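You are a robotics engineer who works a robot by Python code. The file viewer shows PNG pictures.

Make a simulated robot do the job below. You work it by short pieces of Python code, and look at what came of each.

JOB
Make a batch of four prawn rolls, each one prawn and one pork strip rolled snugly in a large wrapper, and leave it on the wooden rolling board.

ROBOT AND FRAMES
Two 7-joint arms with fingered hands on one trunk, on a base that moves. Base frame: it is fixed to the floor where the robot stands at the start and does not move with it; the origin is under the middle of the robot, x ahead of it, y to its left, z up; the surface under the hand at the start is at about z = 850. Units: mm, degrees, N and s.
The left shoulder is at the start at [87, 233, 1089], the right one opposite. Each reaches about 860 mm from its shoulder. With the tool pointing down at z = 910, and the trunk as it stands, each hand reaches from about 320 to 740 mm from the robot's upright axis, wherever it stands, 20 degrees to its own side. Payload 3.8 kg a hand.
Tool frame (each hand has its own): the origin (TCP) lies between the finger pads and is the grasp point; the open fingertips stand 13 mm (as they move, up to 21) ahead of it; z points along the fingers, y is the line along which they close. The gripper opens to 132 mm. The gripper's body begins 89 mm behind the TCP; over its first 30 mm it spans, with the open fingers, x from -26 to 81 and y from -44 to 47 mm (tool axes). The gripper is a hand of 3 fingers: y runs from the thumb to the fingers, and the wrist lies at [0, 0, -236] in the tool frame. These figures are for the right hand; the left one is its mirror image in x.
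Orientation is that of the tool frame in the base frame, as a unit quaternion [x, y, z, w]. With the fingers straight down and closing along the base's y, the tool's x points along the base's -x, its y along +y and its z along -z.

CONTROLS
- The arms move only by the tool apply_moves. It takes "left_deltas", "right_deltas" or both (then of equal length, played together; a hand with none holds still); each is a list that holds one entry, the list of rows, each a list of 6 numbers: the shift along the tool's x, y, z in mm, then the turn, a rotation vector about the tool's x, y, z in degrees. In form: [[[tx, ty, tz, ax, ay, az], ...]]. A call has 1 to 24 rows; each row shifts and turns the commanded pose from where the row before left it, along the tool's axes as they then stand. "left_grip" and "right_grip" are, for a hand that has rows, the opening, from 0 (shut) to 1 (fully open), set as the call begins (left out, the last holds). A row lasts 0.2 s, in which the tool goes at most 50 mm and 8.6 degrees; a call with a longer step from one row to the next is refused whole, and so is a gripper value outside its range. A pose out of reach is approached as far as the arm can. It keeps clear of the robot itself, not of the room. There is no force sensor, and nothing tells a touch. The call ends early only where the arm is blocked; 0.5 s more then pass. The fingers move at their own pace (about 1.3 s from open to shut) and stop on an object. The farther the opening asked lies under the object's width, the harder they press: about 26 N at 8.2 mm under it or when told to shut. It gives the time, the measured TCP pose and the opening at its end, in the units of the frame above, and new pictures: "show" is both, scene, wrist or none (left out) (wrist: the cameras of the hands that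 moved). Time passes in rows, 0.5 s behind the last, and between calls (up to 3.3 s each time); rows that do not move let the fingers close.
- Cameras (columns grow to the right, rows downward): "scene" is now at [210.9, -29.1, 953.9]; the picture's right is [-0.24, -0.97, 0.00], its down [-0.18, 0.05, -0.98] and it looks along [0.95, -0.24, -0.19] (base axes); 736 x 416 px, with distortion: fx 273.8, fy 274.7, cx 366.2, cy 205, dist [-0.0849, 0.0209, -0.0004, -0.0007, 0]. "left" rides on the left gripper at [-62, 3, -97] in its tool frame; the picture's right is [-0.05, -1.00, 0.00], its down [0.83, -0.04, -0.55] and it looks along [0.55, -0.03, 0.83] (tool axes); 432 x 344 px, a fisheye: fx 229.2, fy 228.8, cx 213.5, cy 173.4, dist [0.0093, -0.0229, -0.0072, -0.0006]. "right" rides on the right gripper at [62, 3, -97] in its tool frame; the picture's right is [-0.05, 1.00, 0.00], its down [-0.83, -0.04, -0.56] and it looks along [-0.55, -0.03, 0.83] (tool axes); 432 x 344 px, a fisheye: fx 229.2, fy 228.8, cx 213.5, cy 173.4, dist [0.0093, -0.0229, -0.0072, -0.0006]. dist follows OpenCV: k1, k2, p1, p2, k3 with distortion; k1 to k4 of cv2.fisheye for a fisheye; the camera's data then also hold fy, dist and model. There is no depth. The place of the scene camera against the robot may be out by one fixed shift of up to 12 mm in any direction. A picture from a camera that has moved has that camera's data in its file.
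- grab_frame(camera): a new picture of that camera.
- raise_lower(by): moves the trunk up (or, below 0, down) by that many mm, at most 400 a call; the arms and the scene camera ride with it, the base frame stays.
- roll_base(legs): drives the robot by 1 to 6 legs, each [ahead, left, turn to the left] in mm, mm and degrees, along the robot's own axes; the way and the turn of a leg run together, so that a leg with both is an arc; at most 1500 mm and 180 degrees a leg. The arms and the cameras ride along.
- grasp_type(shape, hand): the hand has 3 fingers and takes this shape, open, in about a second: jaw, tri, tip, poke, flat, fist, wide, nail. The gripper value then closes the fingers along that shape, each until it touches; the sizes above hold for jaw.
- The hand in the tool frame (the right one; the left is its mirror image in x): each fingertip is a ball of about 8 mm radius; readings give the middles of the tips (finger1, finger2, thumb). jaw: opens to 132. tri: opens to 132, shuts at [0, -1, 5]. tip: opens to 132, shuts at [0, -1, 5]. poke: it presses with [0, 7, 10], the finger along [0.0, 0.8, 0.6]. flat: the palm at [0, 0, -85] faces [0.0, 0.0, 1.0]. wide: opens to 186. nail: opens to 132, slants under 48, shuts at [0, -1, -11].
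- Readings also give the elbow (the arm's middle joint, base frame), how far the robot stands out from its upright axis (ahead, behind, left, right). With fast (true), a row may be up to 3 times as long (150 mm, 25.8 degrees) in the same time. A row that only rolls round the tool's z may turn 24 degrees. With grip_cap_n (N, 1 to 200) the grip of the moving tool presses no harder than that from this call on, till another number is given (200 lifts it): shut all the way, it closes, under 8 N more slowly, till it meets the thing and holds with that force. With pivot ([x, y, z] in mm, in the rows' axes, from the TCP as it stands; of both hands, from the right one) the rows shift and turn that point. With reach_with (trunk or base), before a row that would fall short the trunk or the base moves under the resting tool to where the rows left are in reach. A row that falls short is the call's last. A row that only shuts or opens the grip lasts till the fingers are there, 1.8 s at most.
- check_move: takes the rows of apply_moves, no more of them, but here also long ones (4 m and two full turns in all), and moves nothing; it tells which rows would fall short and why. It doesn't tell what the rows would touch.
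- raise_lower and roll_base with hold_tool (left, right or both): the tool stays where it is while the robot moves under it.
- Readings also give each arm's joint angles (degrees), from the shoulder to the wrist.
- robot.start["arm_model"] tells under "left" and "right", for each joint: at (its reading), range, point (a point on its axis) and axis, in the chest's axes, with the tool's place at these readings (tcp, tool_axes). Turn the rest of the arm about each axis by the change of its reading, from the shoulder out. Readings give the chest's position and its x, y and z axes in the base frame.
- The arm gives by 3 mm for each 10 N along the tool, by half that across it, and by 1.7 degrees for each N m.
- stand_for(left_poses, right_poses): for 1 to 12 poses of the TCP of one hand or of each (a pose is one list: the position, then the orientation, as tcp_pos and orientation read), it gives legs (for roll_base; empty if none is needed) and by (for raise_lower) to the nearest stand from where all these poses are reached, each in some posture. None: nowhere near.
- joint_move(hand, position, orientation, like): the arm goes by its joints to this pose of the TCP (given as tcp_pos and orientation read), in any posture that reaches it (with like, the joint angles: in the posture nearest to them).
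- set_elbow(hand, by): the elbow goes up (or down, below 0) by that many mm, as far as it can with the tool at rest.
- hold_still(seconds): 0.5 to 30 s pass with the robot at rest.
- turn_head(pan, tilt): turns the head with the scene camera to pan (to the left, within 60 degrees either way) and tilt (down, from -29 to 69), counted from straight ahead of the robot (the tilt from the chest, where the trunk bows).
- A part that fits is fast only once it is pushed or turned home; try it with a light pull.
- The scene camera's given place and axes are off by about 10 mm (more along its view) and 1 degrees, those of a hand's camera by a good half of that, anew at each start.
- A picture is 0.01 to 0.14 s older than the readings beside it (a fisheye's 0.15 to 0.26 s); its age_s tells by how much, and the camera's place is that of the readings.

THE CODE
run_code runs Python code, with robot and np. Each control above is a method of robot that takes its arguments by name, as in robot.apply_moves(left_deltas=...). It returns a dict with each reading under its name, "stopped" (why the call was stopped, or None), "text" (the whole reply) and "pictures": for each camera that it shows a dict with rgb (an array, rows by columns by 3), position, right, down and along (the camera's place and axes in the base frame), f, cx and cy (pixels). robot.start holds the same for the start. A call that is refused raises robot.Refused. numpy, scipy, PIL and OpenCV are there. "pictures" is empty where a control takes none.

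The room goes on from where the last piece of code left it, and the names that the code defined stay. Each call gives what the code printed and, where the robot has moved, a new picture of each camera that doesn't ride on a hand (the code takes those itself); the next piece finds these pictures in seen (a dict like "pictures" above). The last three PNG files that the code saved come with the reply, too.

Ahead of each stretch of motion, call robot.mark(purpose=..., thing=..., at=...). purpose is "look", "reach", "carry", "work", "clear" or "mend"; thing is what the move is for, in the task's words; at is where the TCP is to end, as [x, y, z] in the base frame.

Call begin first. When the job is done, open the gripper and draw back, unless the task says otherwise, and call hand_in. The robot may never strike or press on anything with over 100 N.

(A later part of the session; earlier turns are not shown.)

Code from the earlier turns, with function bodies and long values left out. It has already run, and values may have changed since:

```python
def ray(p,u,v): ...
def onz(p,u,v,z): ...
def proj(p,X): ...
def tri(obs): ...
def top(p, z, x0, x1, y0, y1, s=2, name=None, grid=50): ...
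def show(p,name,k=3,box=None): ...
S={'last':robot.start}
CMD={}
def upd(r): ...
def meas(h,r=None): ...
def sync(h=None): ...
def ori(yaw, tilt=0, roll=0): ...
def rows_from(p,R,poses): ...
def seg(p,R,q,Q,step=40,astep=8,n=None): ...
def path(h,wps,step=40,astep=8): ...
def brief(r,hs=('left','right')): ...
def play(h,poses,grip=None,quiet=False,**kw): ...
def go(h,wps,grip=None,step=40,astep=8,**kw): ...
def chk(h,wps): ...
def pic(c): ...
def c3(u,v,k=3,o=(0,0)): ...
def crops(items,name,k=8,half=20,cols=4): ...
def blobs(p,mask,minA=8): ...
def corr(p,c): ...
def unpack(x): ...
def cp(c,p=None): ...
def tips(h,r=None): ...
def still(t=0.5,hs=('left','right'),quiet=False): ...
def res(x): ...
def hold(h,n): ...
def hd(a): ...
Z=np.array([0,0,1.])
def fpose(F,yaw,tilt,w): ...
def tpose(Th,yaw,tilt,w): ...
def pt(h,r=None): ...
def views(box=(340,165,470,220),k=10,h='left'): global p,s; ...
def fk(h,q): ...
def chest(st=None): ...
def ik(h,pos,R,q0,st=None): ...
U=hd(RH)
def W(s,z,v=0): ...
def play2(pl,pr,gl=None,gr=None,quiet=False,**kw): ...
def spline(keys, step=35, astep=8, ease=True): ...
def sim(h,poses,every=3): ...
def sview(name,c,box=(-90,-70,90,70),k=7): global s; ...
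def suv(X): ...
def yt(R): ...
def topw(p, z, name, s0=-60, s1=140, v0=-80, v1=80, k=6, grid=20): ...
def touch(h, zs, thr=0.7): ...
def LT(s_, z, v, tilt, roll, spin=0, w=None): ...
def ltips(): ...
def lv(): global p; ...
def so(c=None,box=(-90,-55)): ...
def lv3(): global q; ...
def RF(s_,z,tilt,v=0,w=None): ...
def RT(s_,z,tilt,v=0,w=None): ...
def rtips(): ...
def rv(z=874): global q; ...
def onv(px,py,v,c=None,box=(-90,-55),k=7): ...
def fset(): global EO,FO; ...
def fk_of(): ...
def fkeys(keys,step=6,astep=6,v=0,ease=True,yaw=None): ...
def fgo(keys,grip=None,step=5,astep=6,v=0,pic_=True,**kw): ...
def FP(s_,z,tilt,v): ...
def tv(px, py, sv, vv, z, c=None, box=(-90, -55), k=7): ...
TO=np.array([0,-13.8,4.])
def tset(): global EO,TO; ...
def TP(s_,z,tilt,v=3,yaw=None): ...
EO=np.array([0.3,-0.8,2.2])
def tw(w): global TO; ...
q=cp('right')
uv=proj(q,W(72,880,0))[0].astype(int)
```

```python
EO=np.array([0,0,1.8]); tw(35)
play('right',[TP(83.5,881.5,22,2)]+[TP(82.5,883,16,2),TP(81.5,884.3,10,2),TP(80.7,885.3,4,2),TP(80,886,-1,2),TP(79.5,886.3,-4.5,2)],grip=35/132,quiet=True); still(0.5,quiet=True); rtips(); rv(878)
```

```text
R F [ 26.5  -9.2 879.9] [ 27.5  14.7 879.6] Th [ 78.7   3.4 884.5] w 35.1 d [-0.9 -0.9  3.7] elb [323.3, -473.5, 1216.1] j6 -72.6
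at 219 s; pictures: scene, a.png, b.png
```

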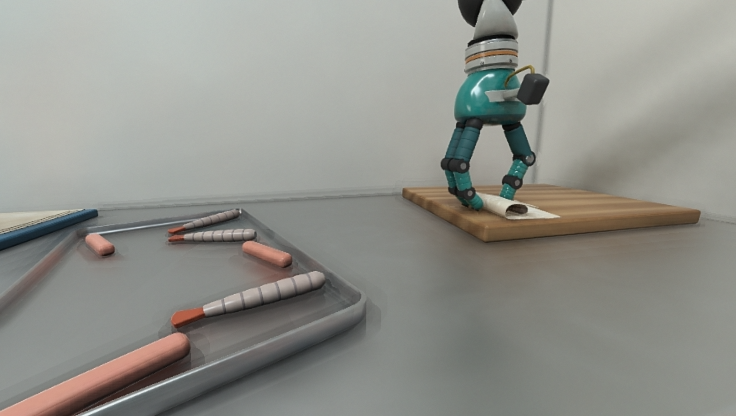

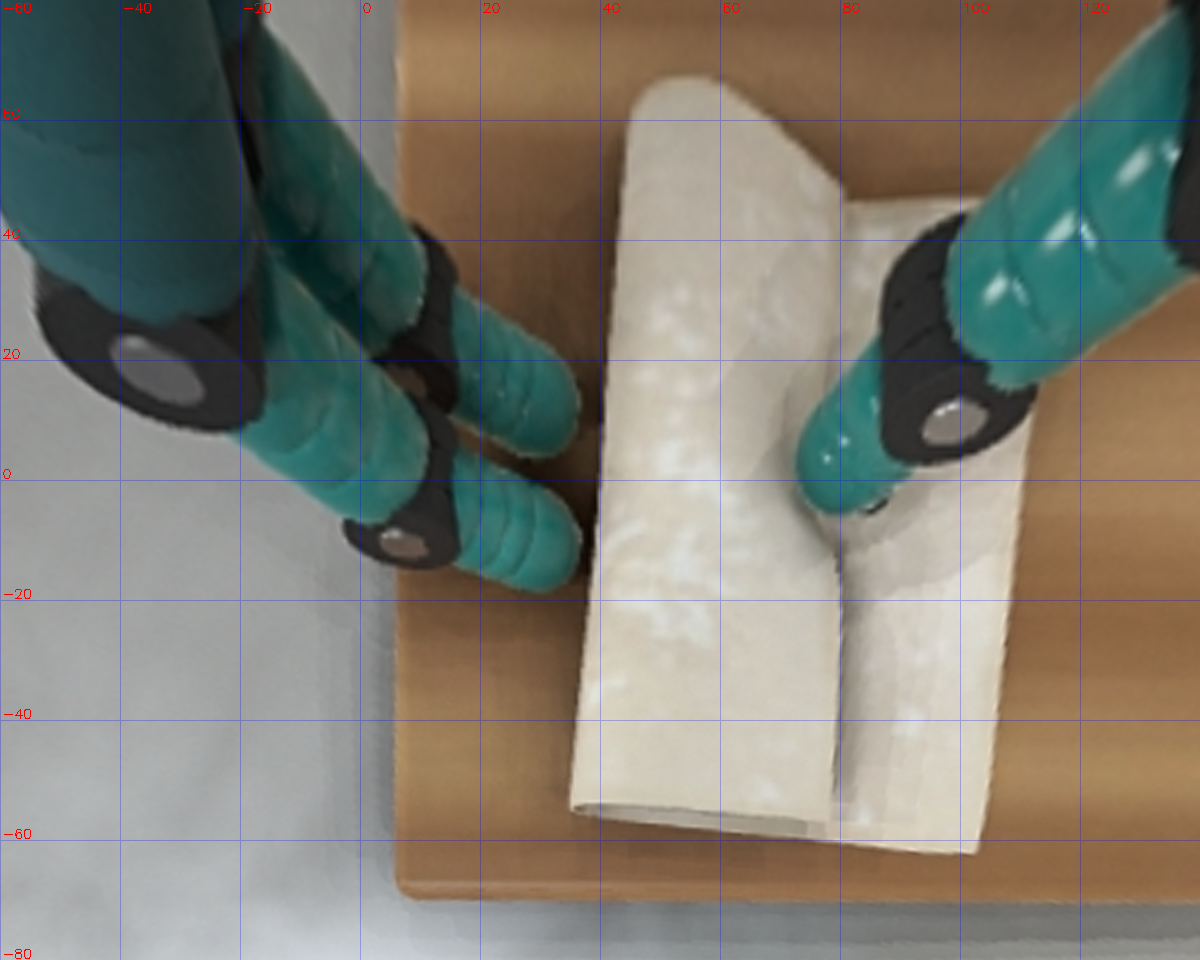

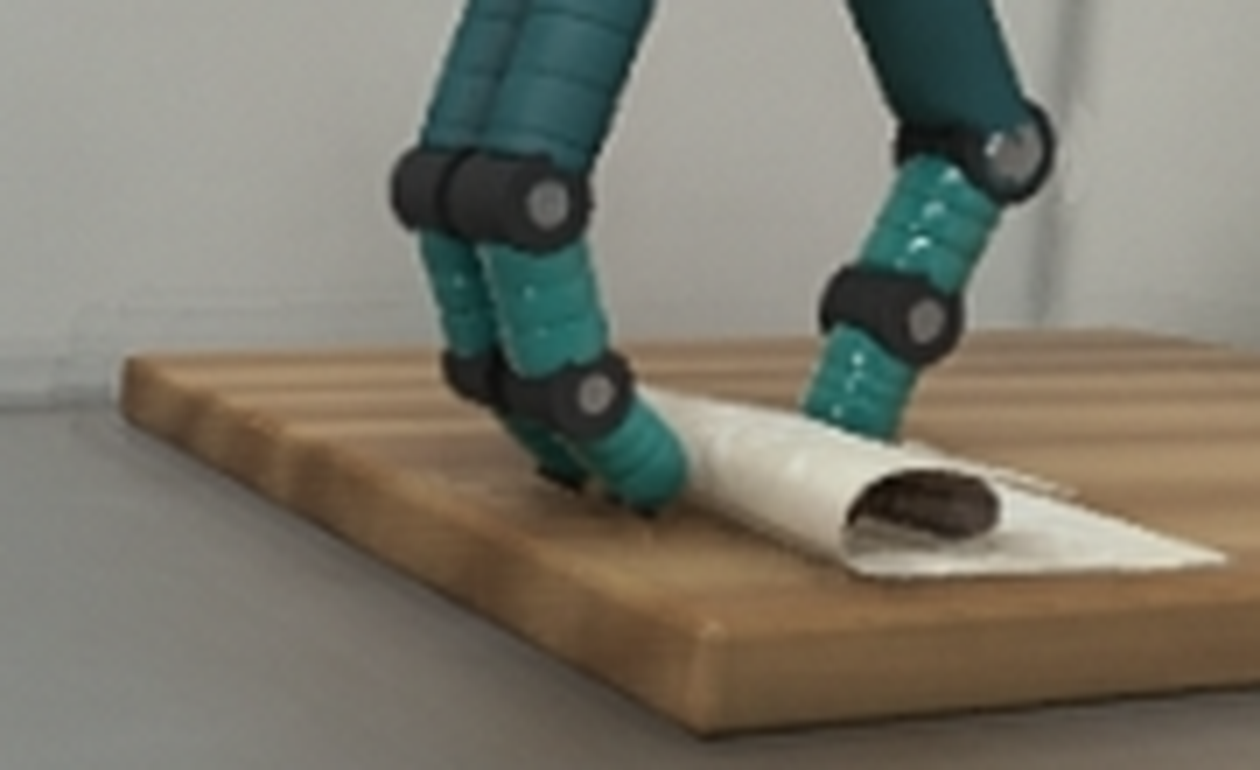

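```python
tset(); print(TO,EO); EO=np.array([-0.5,-0.6,2.8]); YW=75.5
tw(29)
play('right',[TP(79.5,884,-3.5,3,79),TP(80,882.8,-2.5,3,77),TP(80.3,881.7,-1.5,3,YW)],grip=29/132,grip_cap_n=2,quiet=True); rtips()
tw(23)
play('right',[TP(79.5,881.5,-1.5,3,YW)]*2,grip=23/132,quiet=True); rtips(); rv(878); print(S['last']['right_fingertips'])
```

```text
[  0.  -26.7   3.5] [-0.9 -0.9  3.9]
   R F [ 34.4  -6.8 879.3] [ 35.9  17.6 879.8] Th [ 79.8   1.6 881.6] w 29.7 d [ 1.2 -0.7  2.8] elb [313.7, -481.4, 1211.5] j6 -71.4
   R F [ 36.7  -7.  878.8] [ 38.6  17.  879.1] Th [ 81.6   1.1 882.2] w 29.2 d [ 1.1 -0.6  3.2] elb [308.8, -481.2, 1212.2] j6 -71.5
[[12.0, 21.9, 5.1], [-12.1, 22.0, 4.8], [0.2, -22.3, 2.7]]
at 221 s; pictures: scene, a.png, b.png
```

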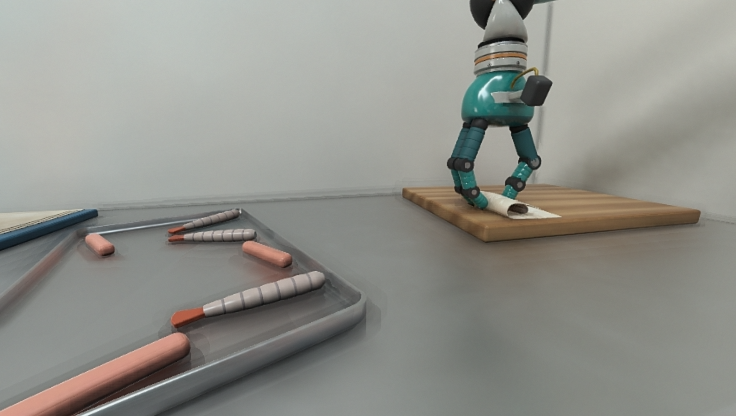

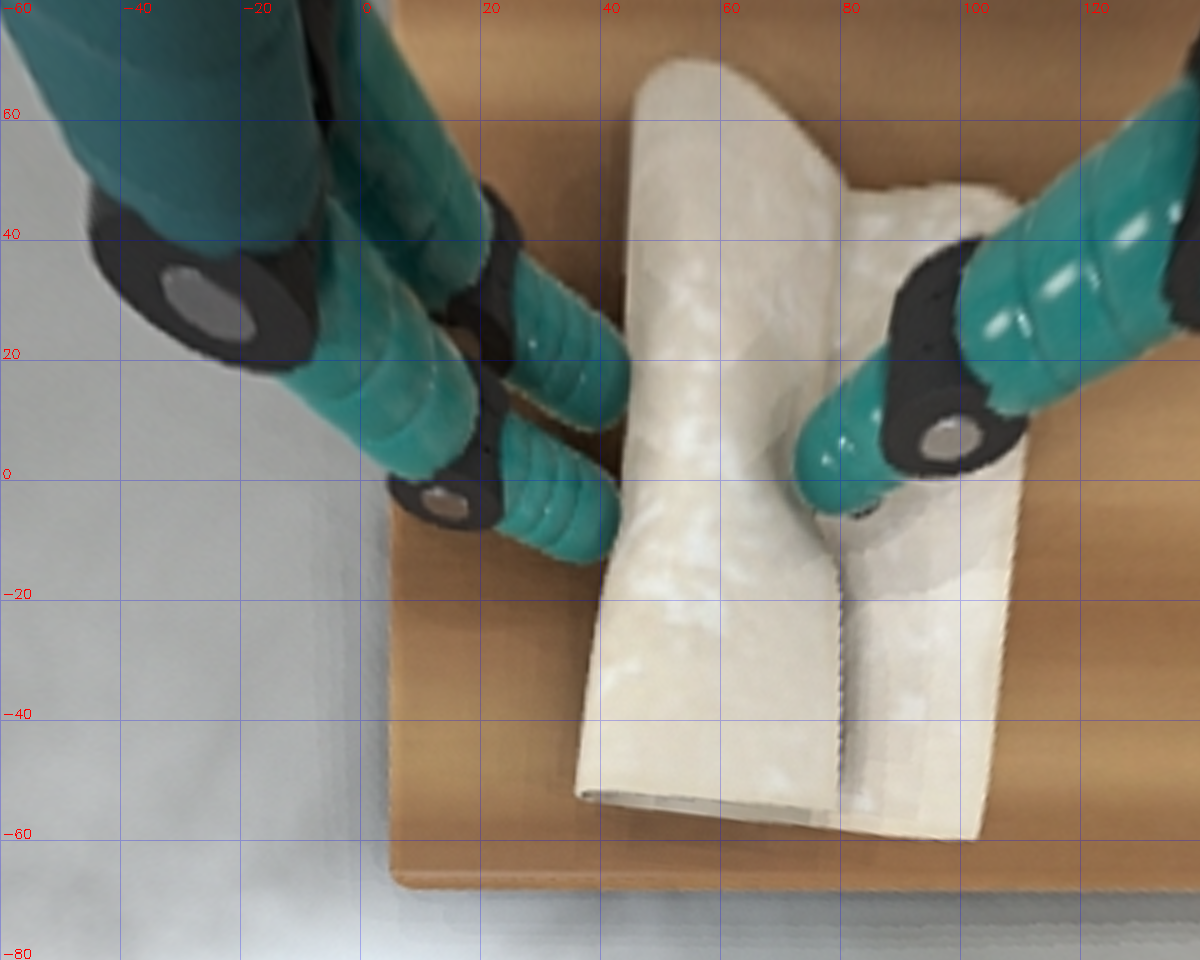

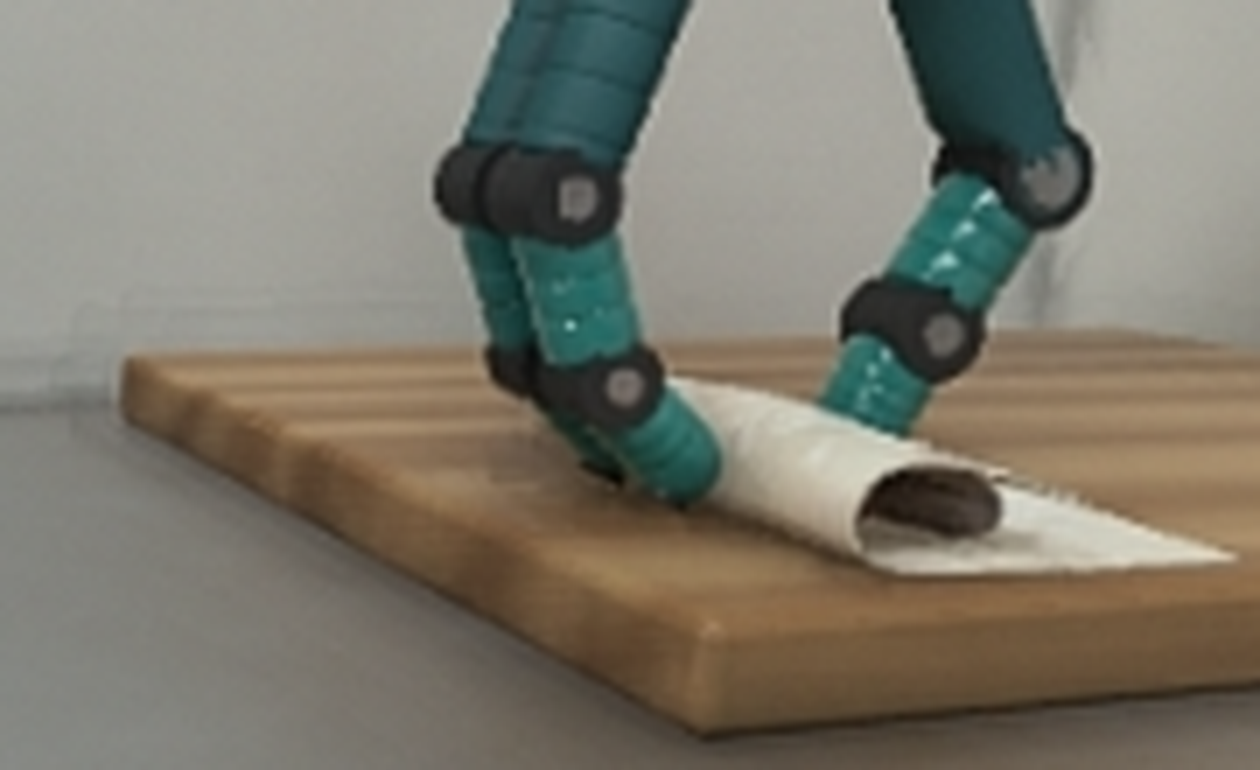

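```python
still(0.8,quiet=True); rtips(); print(S['last']['right_fingertips'])
tset(); th=suv(tips('right')[2]); print(th)
go('right',[TP(th[0],881.8,5,2,YW),TP(th[0],881.5,11,2,YW),TP(th[0],881.5,16,2,YW)],step=3,astep=3,quiet=True); still(0.5,quiet=True); rtips(); rv(880); print(S['last']['right_fingertips'])
```

```text
R F [ 37.6  -6.6 878.8] [ 39.   17.5 879.1] Th [ 79.9   1.2 882.1] w 28.1 d [ 1.  -0.8  3.2] elb [308.8, -481.2, 1212.2] j6 -71.5
[[11.5, 20.8, 5.1], [-12.6, 21.4, 4.8], [0.4, -20.8, 2.8]]
[ 79.9   1.2 882.1]
   R F [ 41.7  -4.4 890.2] [ 43.2  19.1 890.9] Th [ 78.6   4.1 880.8] w 22.0 d [-0.8  0.2  2.6] elb [269.6, -515.9, 1192.8] j6 -63.2
[[11.6, 17.9, 5.5], [-11.9, 18.7, 4.9], [-0.1, -19.3, 4.6]]
at 224 s; pictures: scene, a.png, b.png
```

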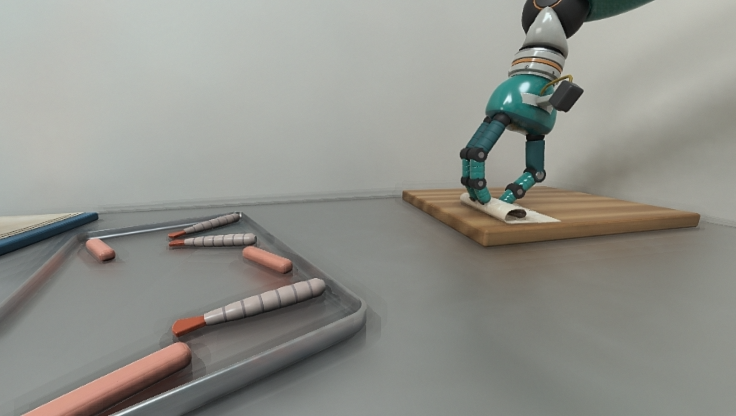

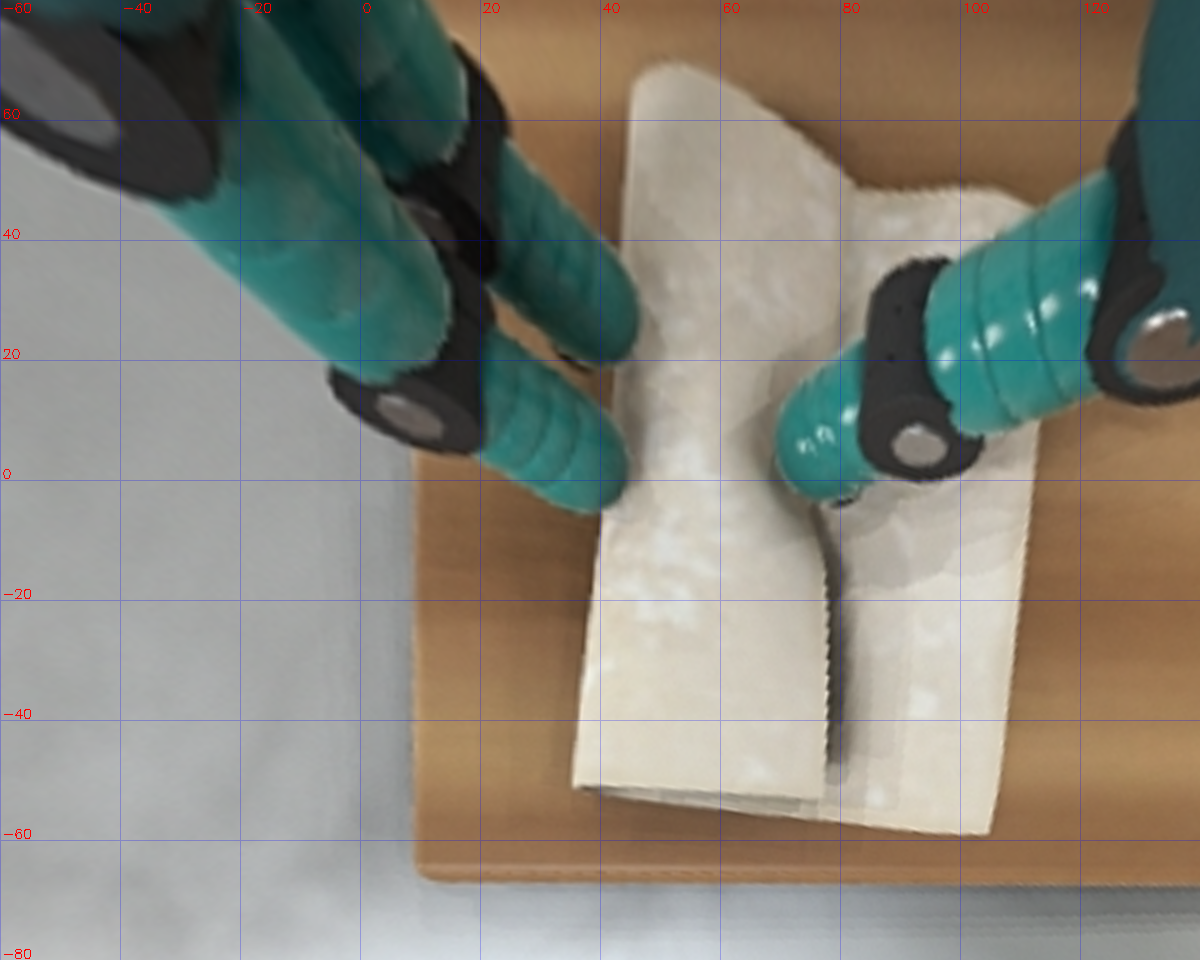

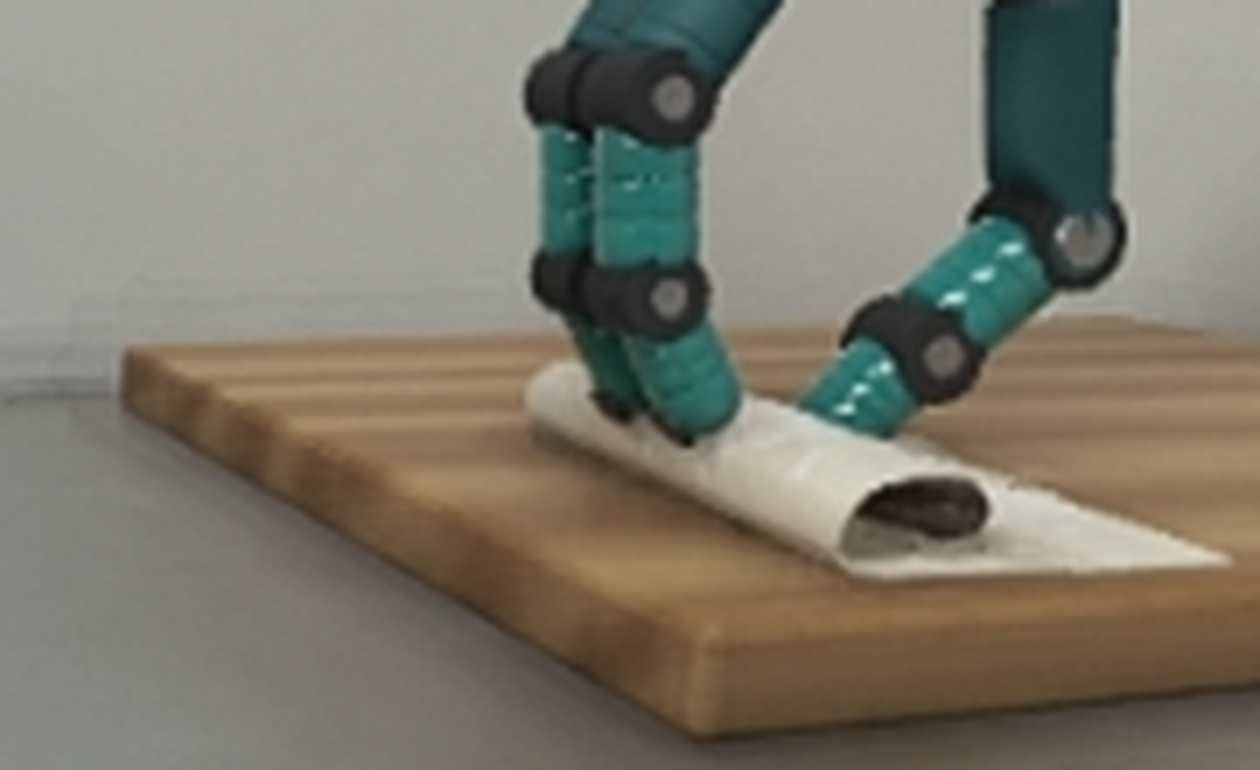

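```python
robot.mark(purpose='mend',thing='roll: grip the folded bundle again',at=list(map(float,W(60,885))))
EO=np.array([-0.3,-0.3,2.8]); tw(28)
play('right',[TP(79,881.3,15,3,YW)],grip=28/132,grip_cap_n=5,quiet=True); rtips()
tw(33)
play('right',[TP(79,881.3,13,3,YW),TP(79,881.3,8,3,YW),TP(79,881.3,3,3,YW),TP(79,881.3,-2,3,YW)],grip=33/132,quiet=True); rtips(); rv(878)
```

```text
R F [ 34.6  -4.8 891. ] [ 37.8  18.5 890.4] Th [ 78.6   3.8 879.8] w 28.4 d [-0.7 -0.4  4. ] elb [275.2, -512.8, 1192.7] j6 -63.7
   R F [ 27.6  -4.5 879.4] [ 29.6  20.  879.3] Th [ 81.2   3.6 881.8] w 35.7 d [-0.6 -0.4  2.2] elb [317.5, -476.3, 1213.8] j6 -71.2
at 226 s; pictures: scene, a.png, b.png
```

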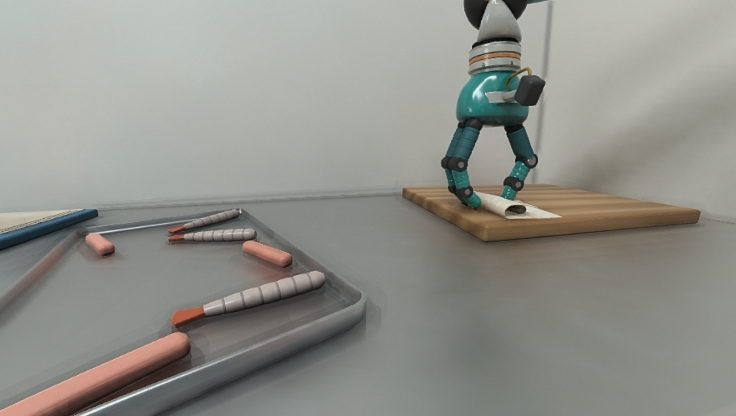

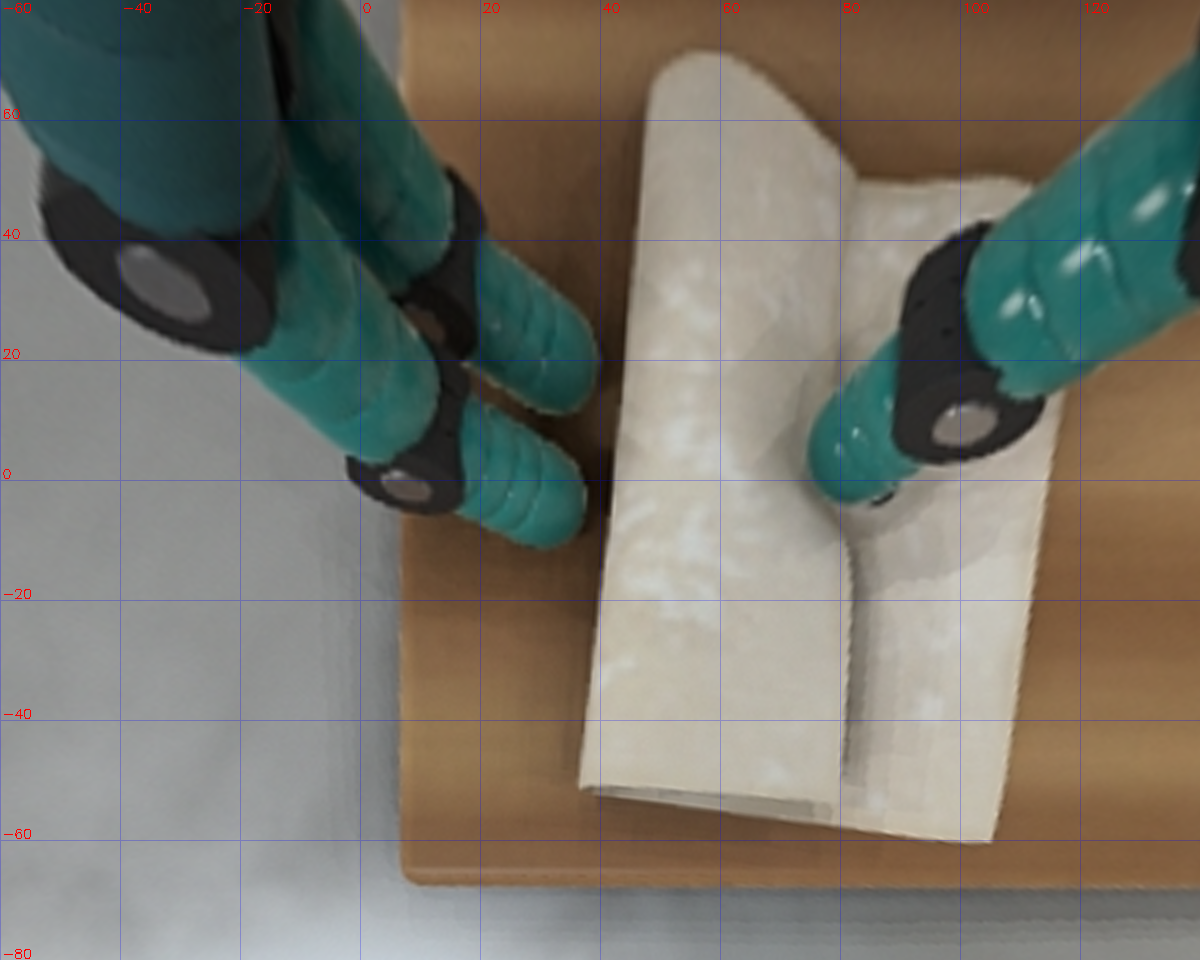

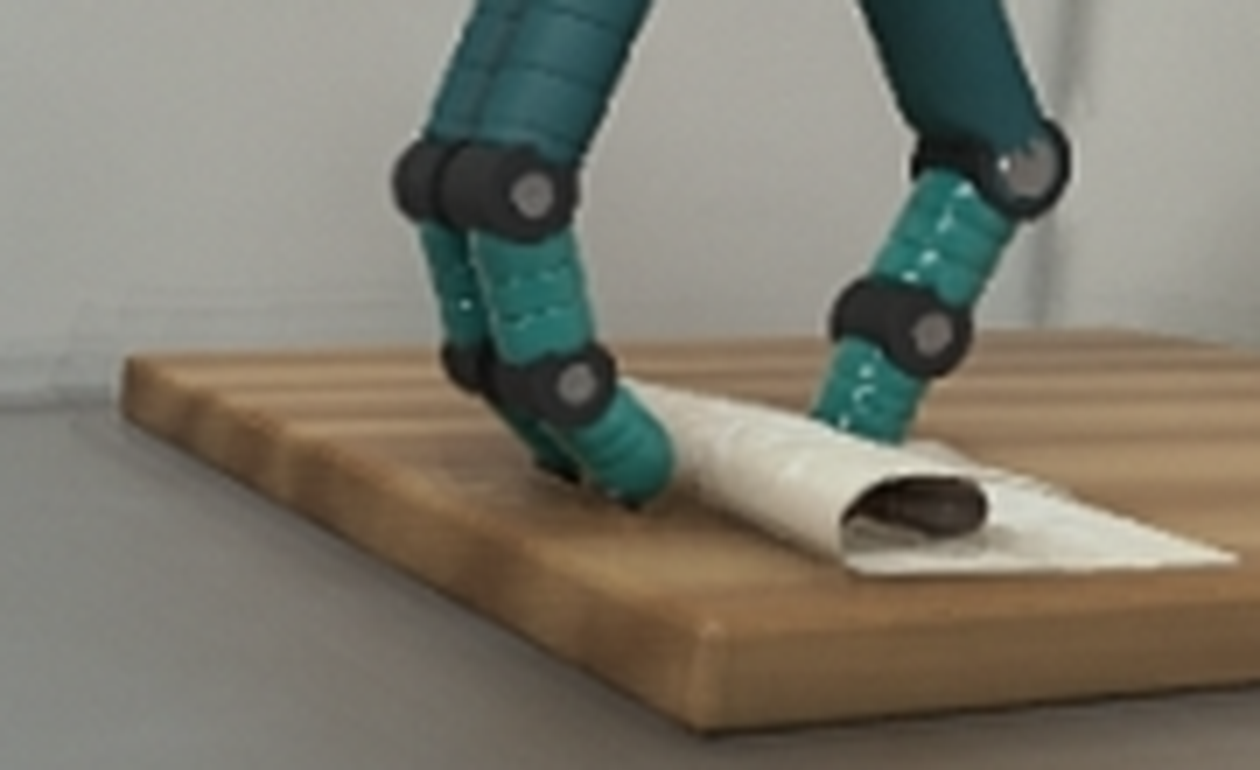

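```python
p,R=CMD['right']
play('right',[(p+U*2-Z*0.2,R),(p+U*3.5-Z*0.3,R)]+[(p+U*3.5-Z*0.3,R)]*3,grip=12/132,quiet=True); rtips(); print(S['last']['right_fingertips'])
still(0.7,quiet=True); rtips(); print(S['last']['right_fingertips']); rv(878)
```

```text
R F [ 36.6  -4.  879.1] [ 38.7  19.8 878.1] Th [ 75.6   4.4 882.3] w 25.0 d [-1.1 -1.   2.2] elb [315.4, -479.5, 1212.3] j6 -71.2
[[11.5, 18.9, 4.9], [-12.4, 18.9, 5.8], [-0.1, -19.3, 2.8]]
   R F [ 36.4  -4.3 879.8] [ 38.   20.7 879.4] Th [ 73.9   4.5 882.4] w 25.2 d [-1.  -1.   2.6] elb [315.4, -479.5, 1212.3] j6 -71.2
[[11.7, 19.1, 3.7], [-13.3, 19.6, 4.1], [-0.2, -17.6, 2.2]]
at 228 s; pictures: scene, a.png, b.png
```

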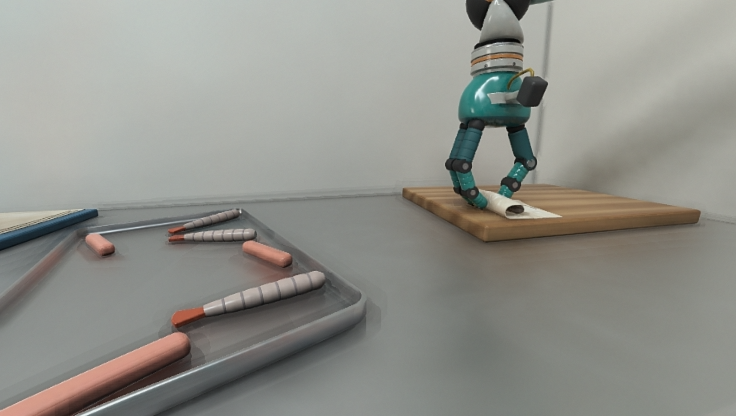

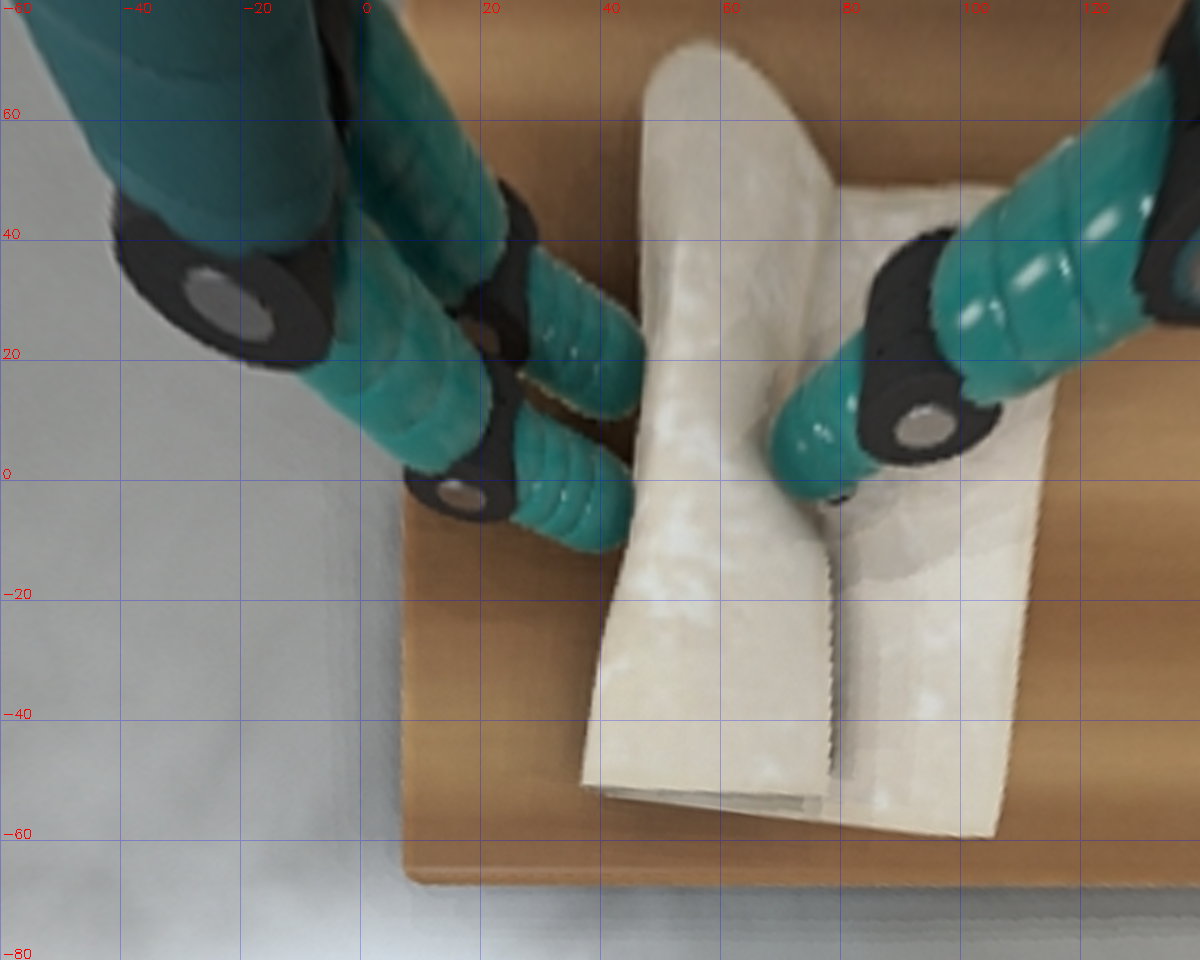

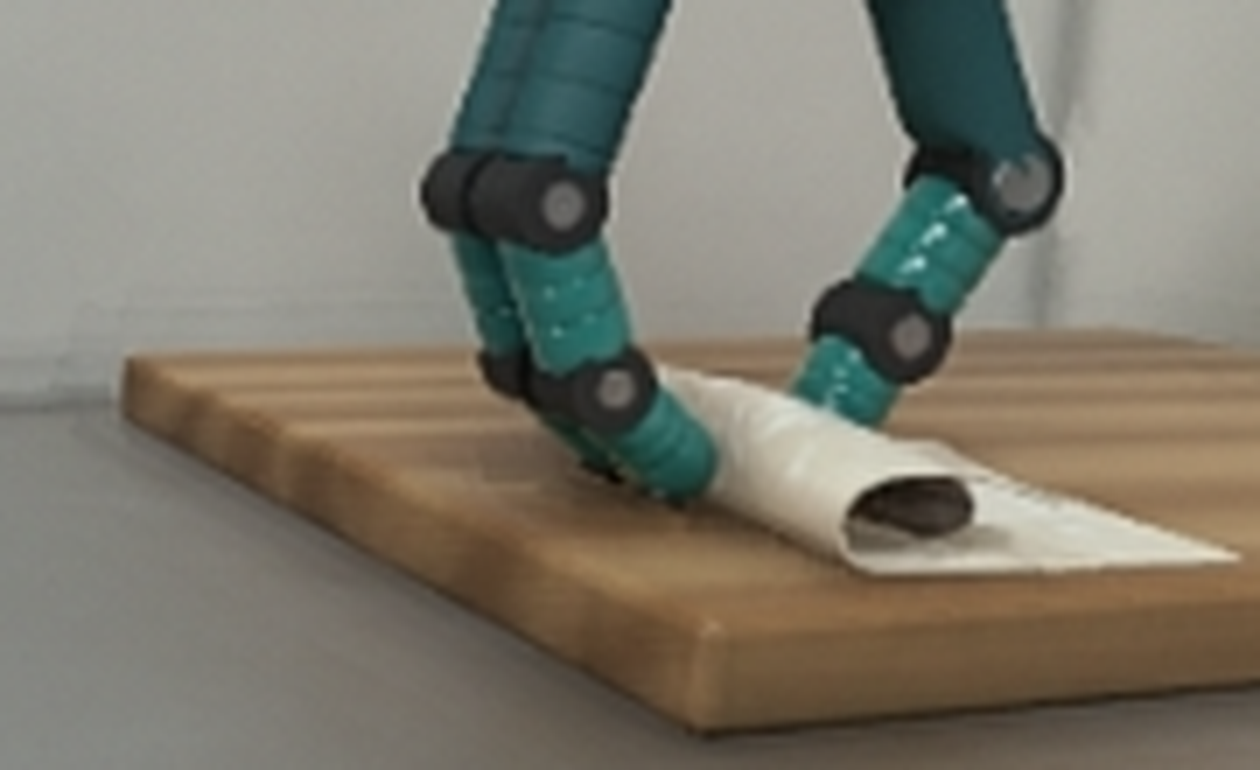

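```python
robot.mark(purpose='work',thing='roll: tip the bundle over the prawn',at=list(map(float,W(62,893))))
tset(); th=suv(tips('right')[2]); print(th,TO,EO)
go('right',[TP(th[0]+0.5,882,4,th[1],YW),TP(th[0]+1,881.5,10,th[1],YW),TP(th[0]+1.5,881.3,17,th[1],YW)],step=3,astep=2.5,quiet=True); rtips(); rv(882); print(S['last']['right_fingertips'])
```

```text
[ 73.9   4.5 882.4] [  0.  -17.6   2.2] [-1.1 -1.   2.7]
   R F [ 41.4  -6.3 890.6] [ 43.3  18.1 891.1] Th [ 76.9   3.  881.7] w 23.1 d [1.  0.2 2.2] elb [266.6, -518.4, 1189.5] j6 -63.1
[[12.0, 18.1, 3.9], [-12.5, 18.3, 3.3], [-0.2, -17.6, 2.2]]
at 230 s; pictures: scene, a.png, b.png
```

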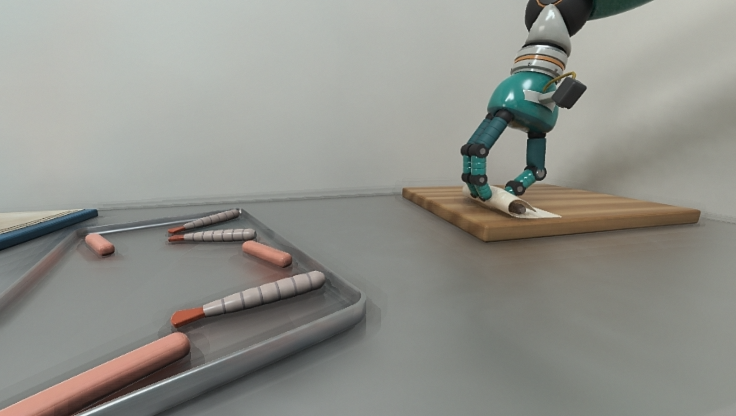

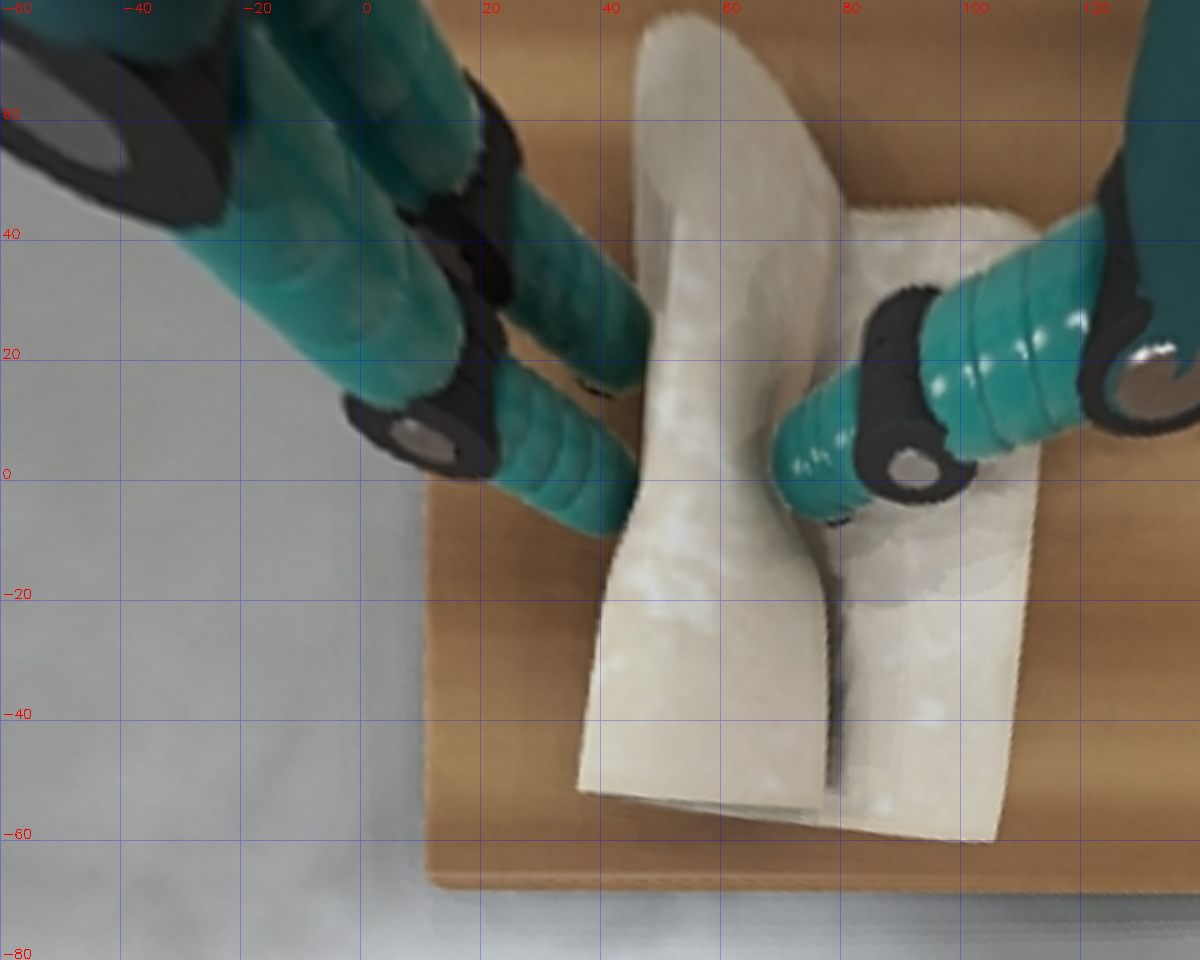

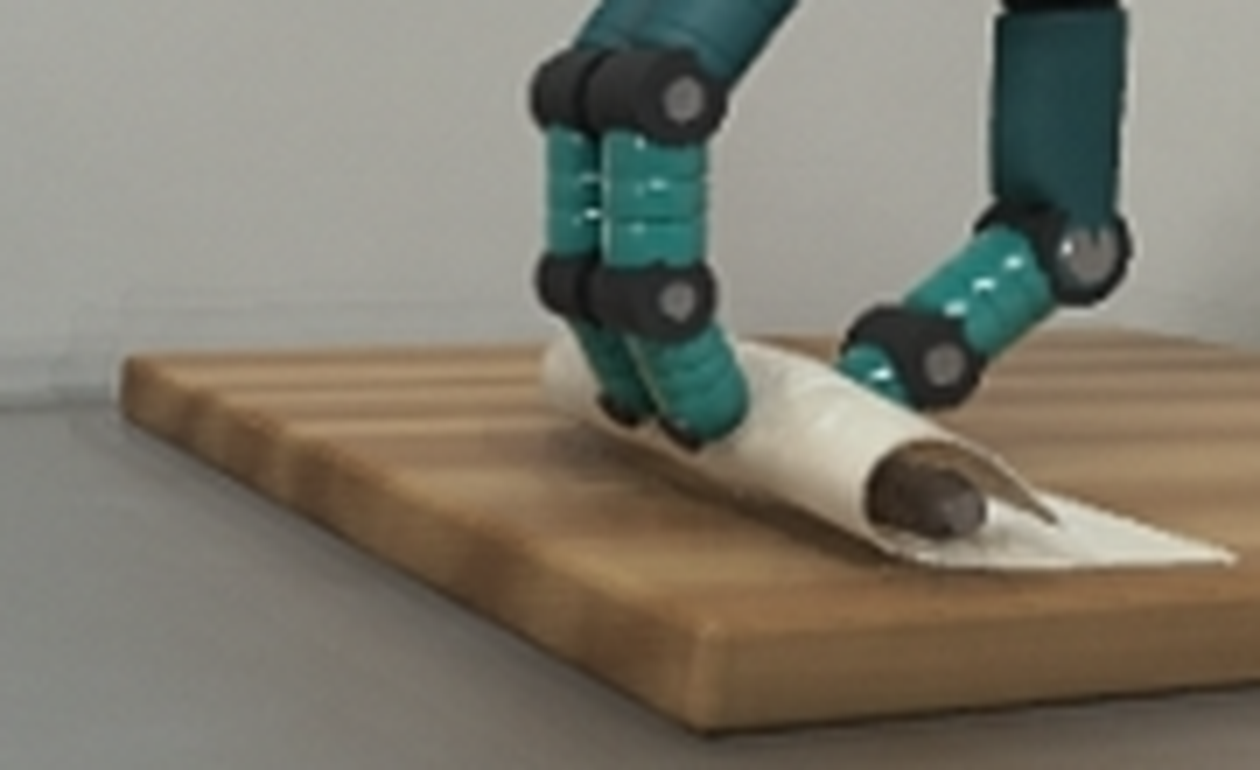

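```python
robot.mark(purpose='carry',thing="folded wrapper with filling: to the board's edge",at=list(map(float,W(9,885))))
tset(); EO=np.array([0,-0.3,2.5]); print(TO)
go('right',[TP(68,882.3,14,3,76.5),TP(45,882.8,7,2.5,79),TP(32,882.6,1,2,80.5),TP(27.5,882.4,-2,2,80.5)],step=7,astep=3,quiet=True); still(0.5,quiet=True); rtips(); rv(878); print(S['last']['right_fingertips'])
```

```text
[  0.  -17.6   2.2]
   R F [ -5.   -9.4 882. ] [ -5.7  14.8 882.6] Th [ 25.    3.4 885.1] w 18.7 d [-0.9  0.7 -1.3] elb [340.2, -457.2, 1219.1] j6 -70.4
[[12.4, 16.0, 5.2], [-11.8, 16.5, 4.7], [-0.3, -14.2, 3.2]]
at 234 s; pictures: scene, a.png, b.png
```

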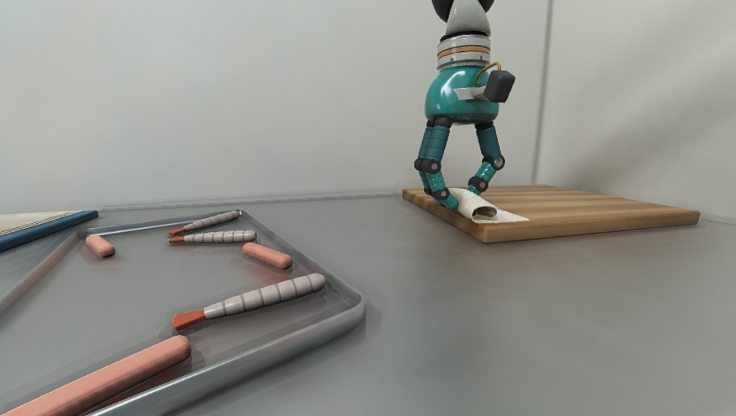

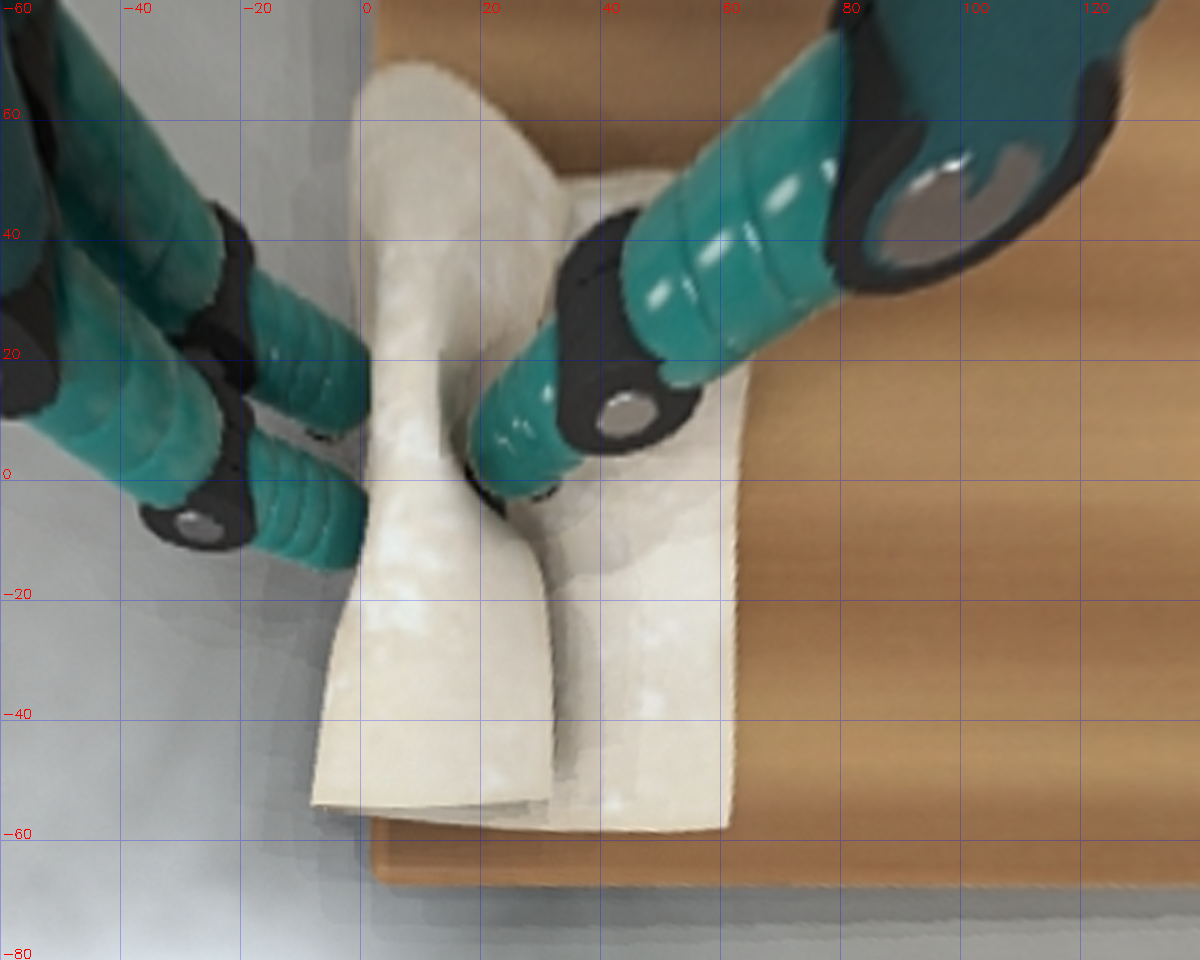

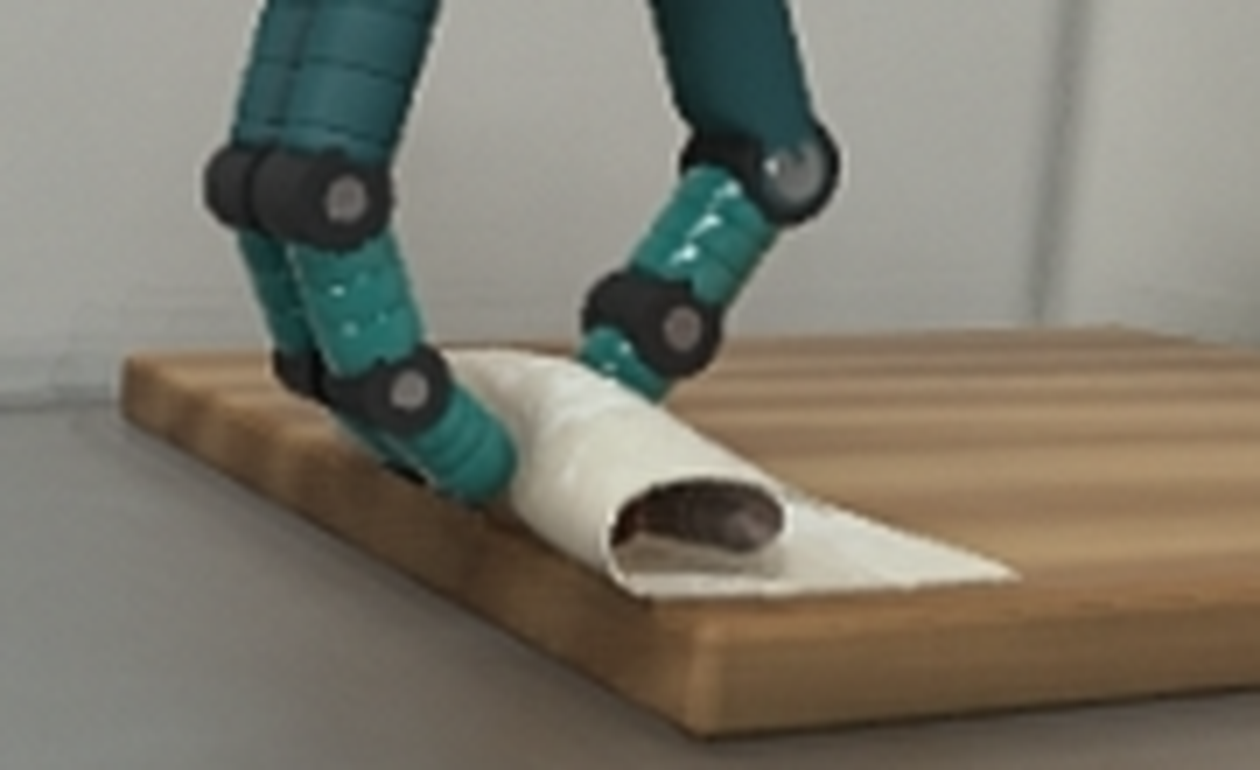

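```python
q=cp('right'); uv=proj(q,W(15,882,0))[0].astype(int); show(q,'a.png',7,(uv[0]-70,uv[1]-100,uv[0]+70,uv[1]+55))
sview('b.png',W(15,882,-20),(-45,-28,45,22),14); print(suv(np.array(q['position'])))
print(S['last']['text'][-900:])
```

```text
[  7.  -66.4 986.2]
3.2
left_tcp_pos: [589.2, 290.2, 936.1]
left_orientation: [0.728, 0.674, 0.084, 0.088]
left_grip_width: 21.3
left_shape: tip
left_fingertips: [[-12.4, 18.2, 5.3], [12.1, 18.7, 5.3], [0.0, -19.5, 3.4]]
left_joint angles: [109.0, 96.5, -71.4, 117.8, 94.7, -80.5, 47.7]
left_elbow: [325.0, 507.9, 1159.9]
right_tcp_pos: [557.8, -286.8, 887.8]
right_orientation: [0.081, 0.997, -0.017, 0.0]
right_grip_width: 18.7
right_shape: jaw
right_fingertips: [[12.4, 16.0, 5.2], [-11.8, 16.5, 4.7], [-0.3, -14.2, 3.2]]
right_joint angles: [141.2, 75.6, -118.1, 106.5, 109.9, -70.4, -35.2]
right_elbow: [340.2, -457.2, 1219.1]
trunk travel left (down, up): [-376.0, 105.0]
robot x, y, heading: [70.4, 2.6, -3.7]
stands out: [554.0, 280.0, 595.0, 519.0]
chest position: [113.8, -0.7, 1074.7]
chest axes: [[0.8913, -0.0611, -0.4494], [0.0684, 0.9977, -0.0001], [0.4483, -0.0306, 0.8934]]
head pan, tilt: [-17.9, 12.0]
at 234 s; pictures: a.png, b.png
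```

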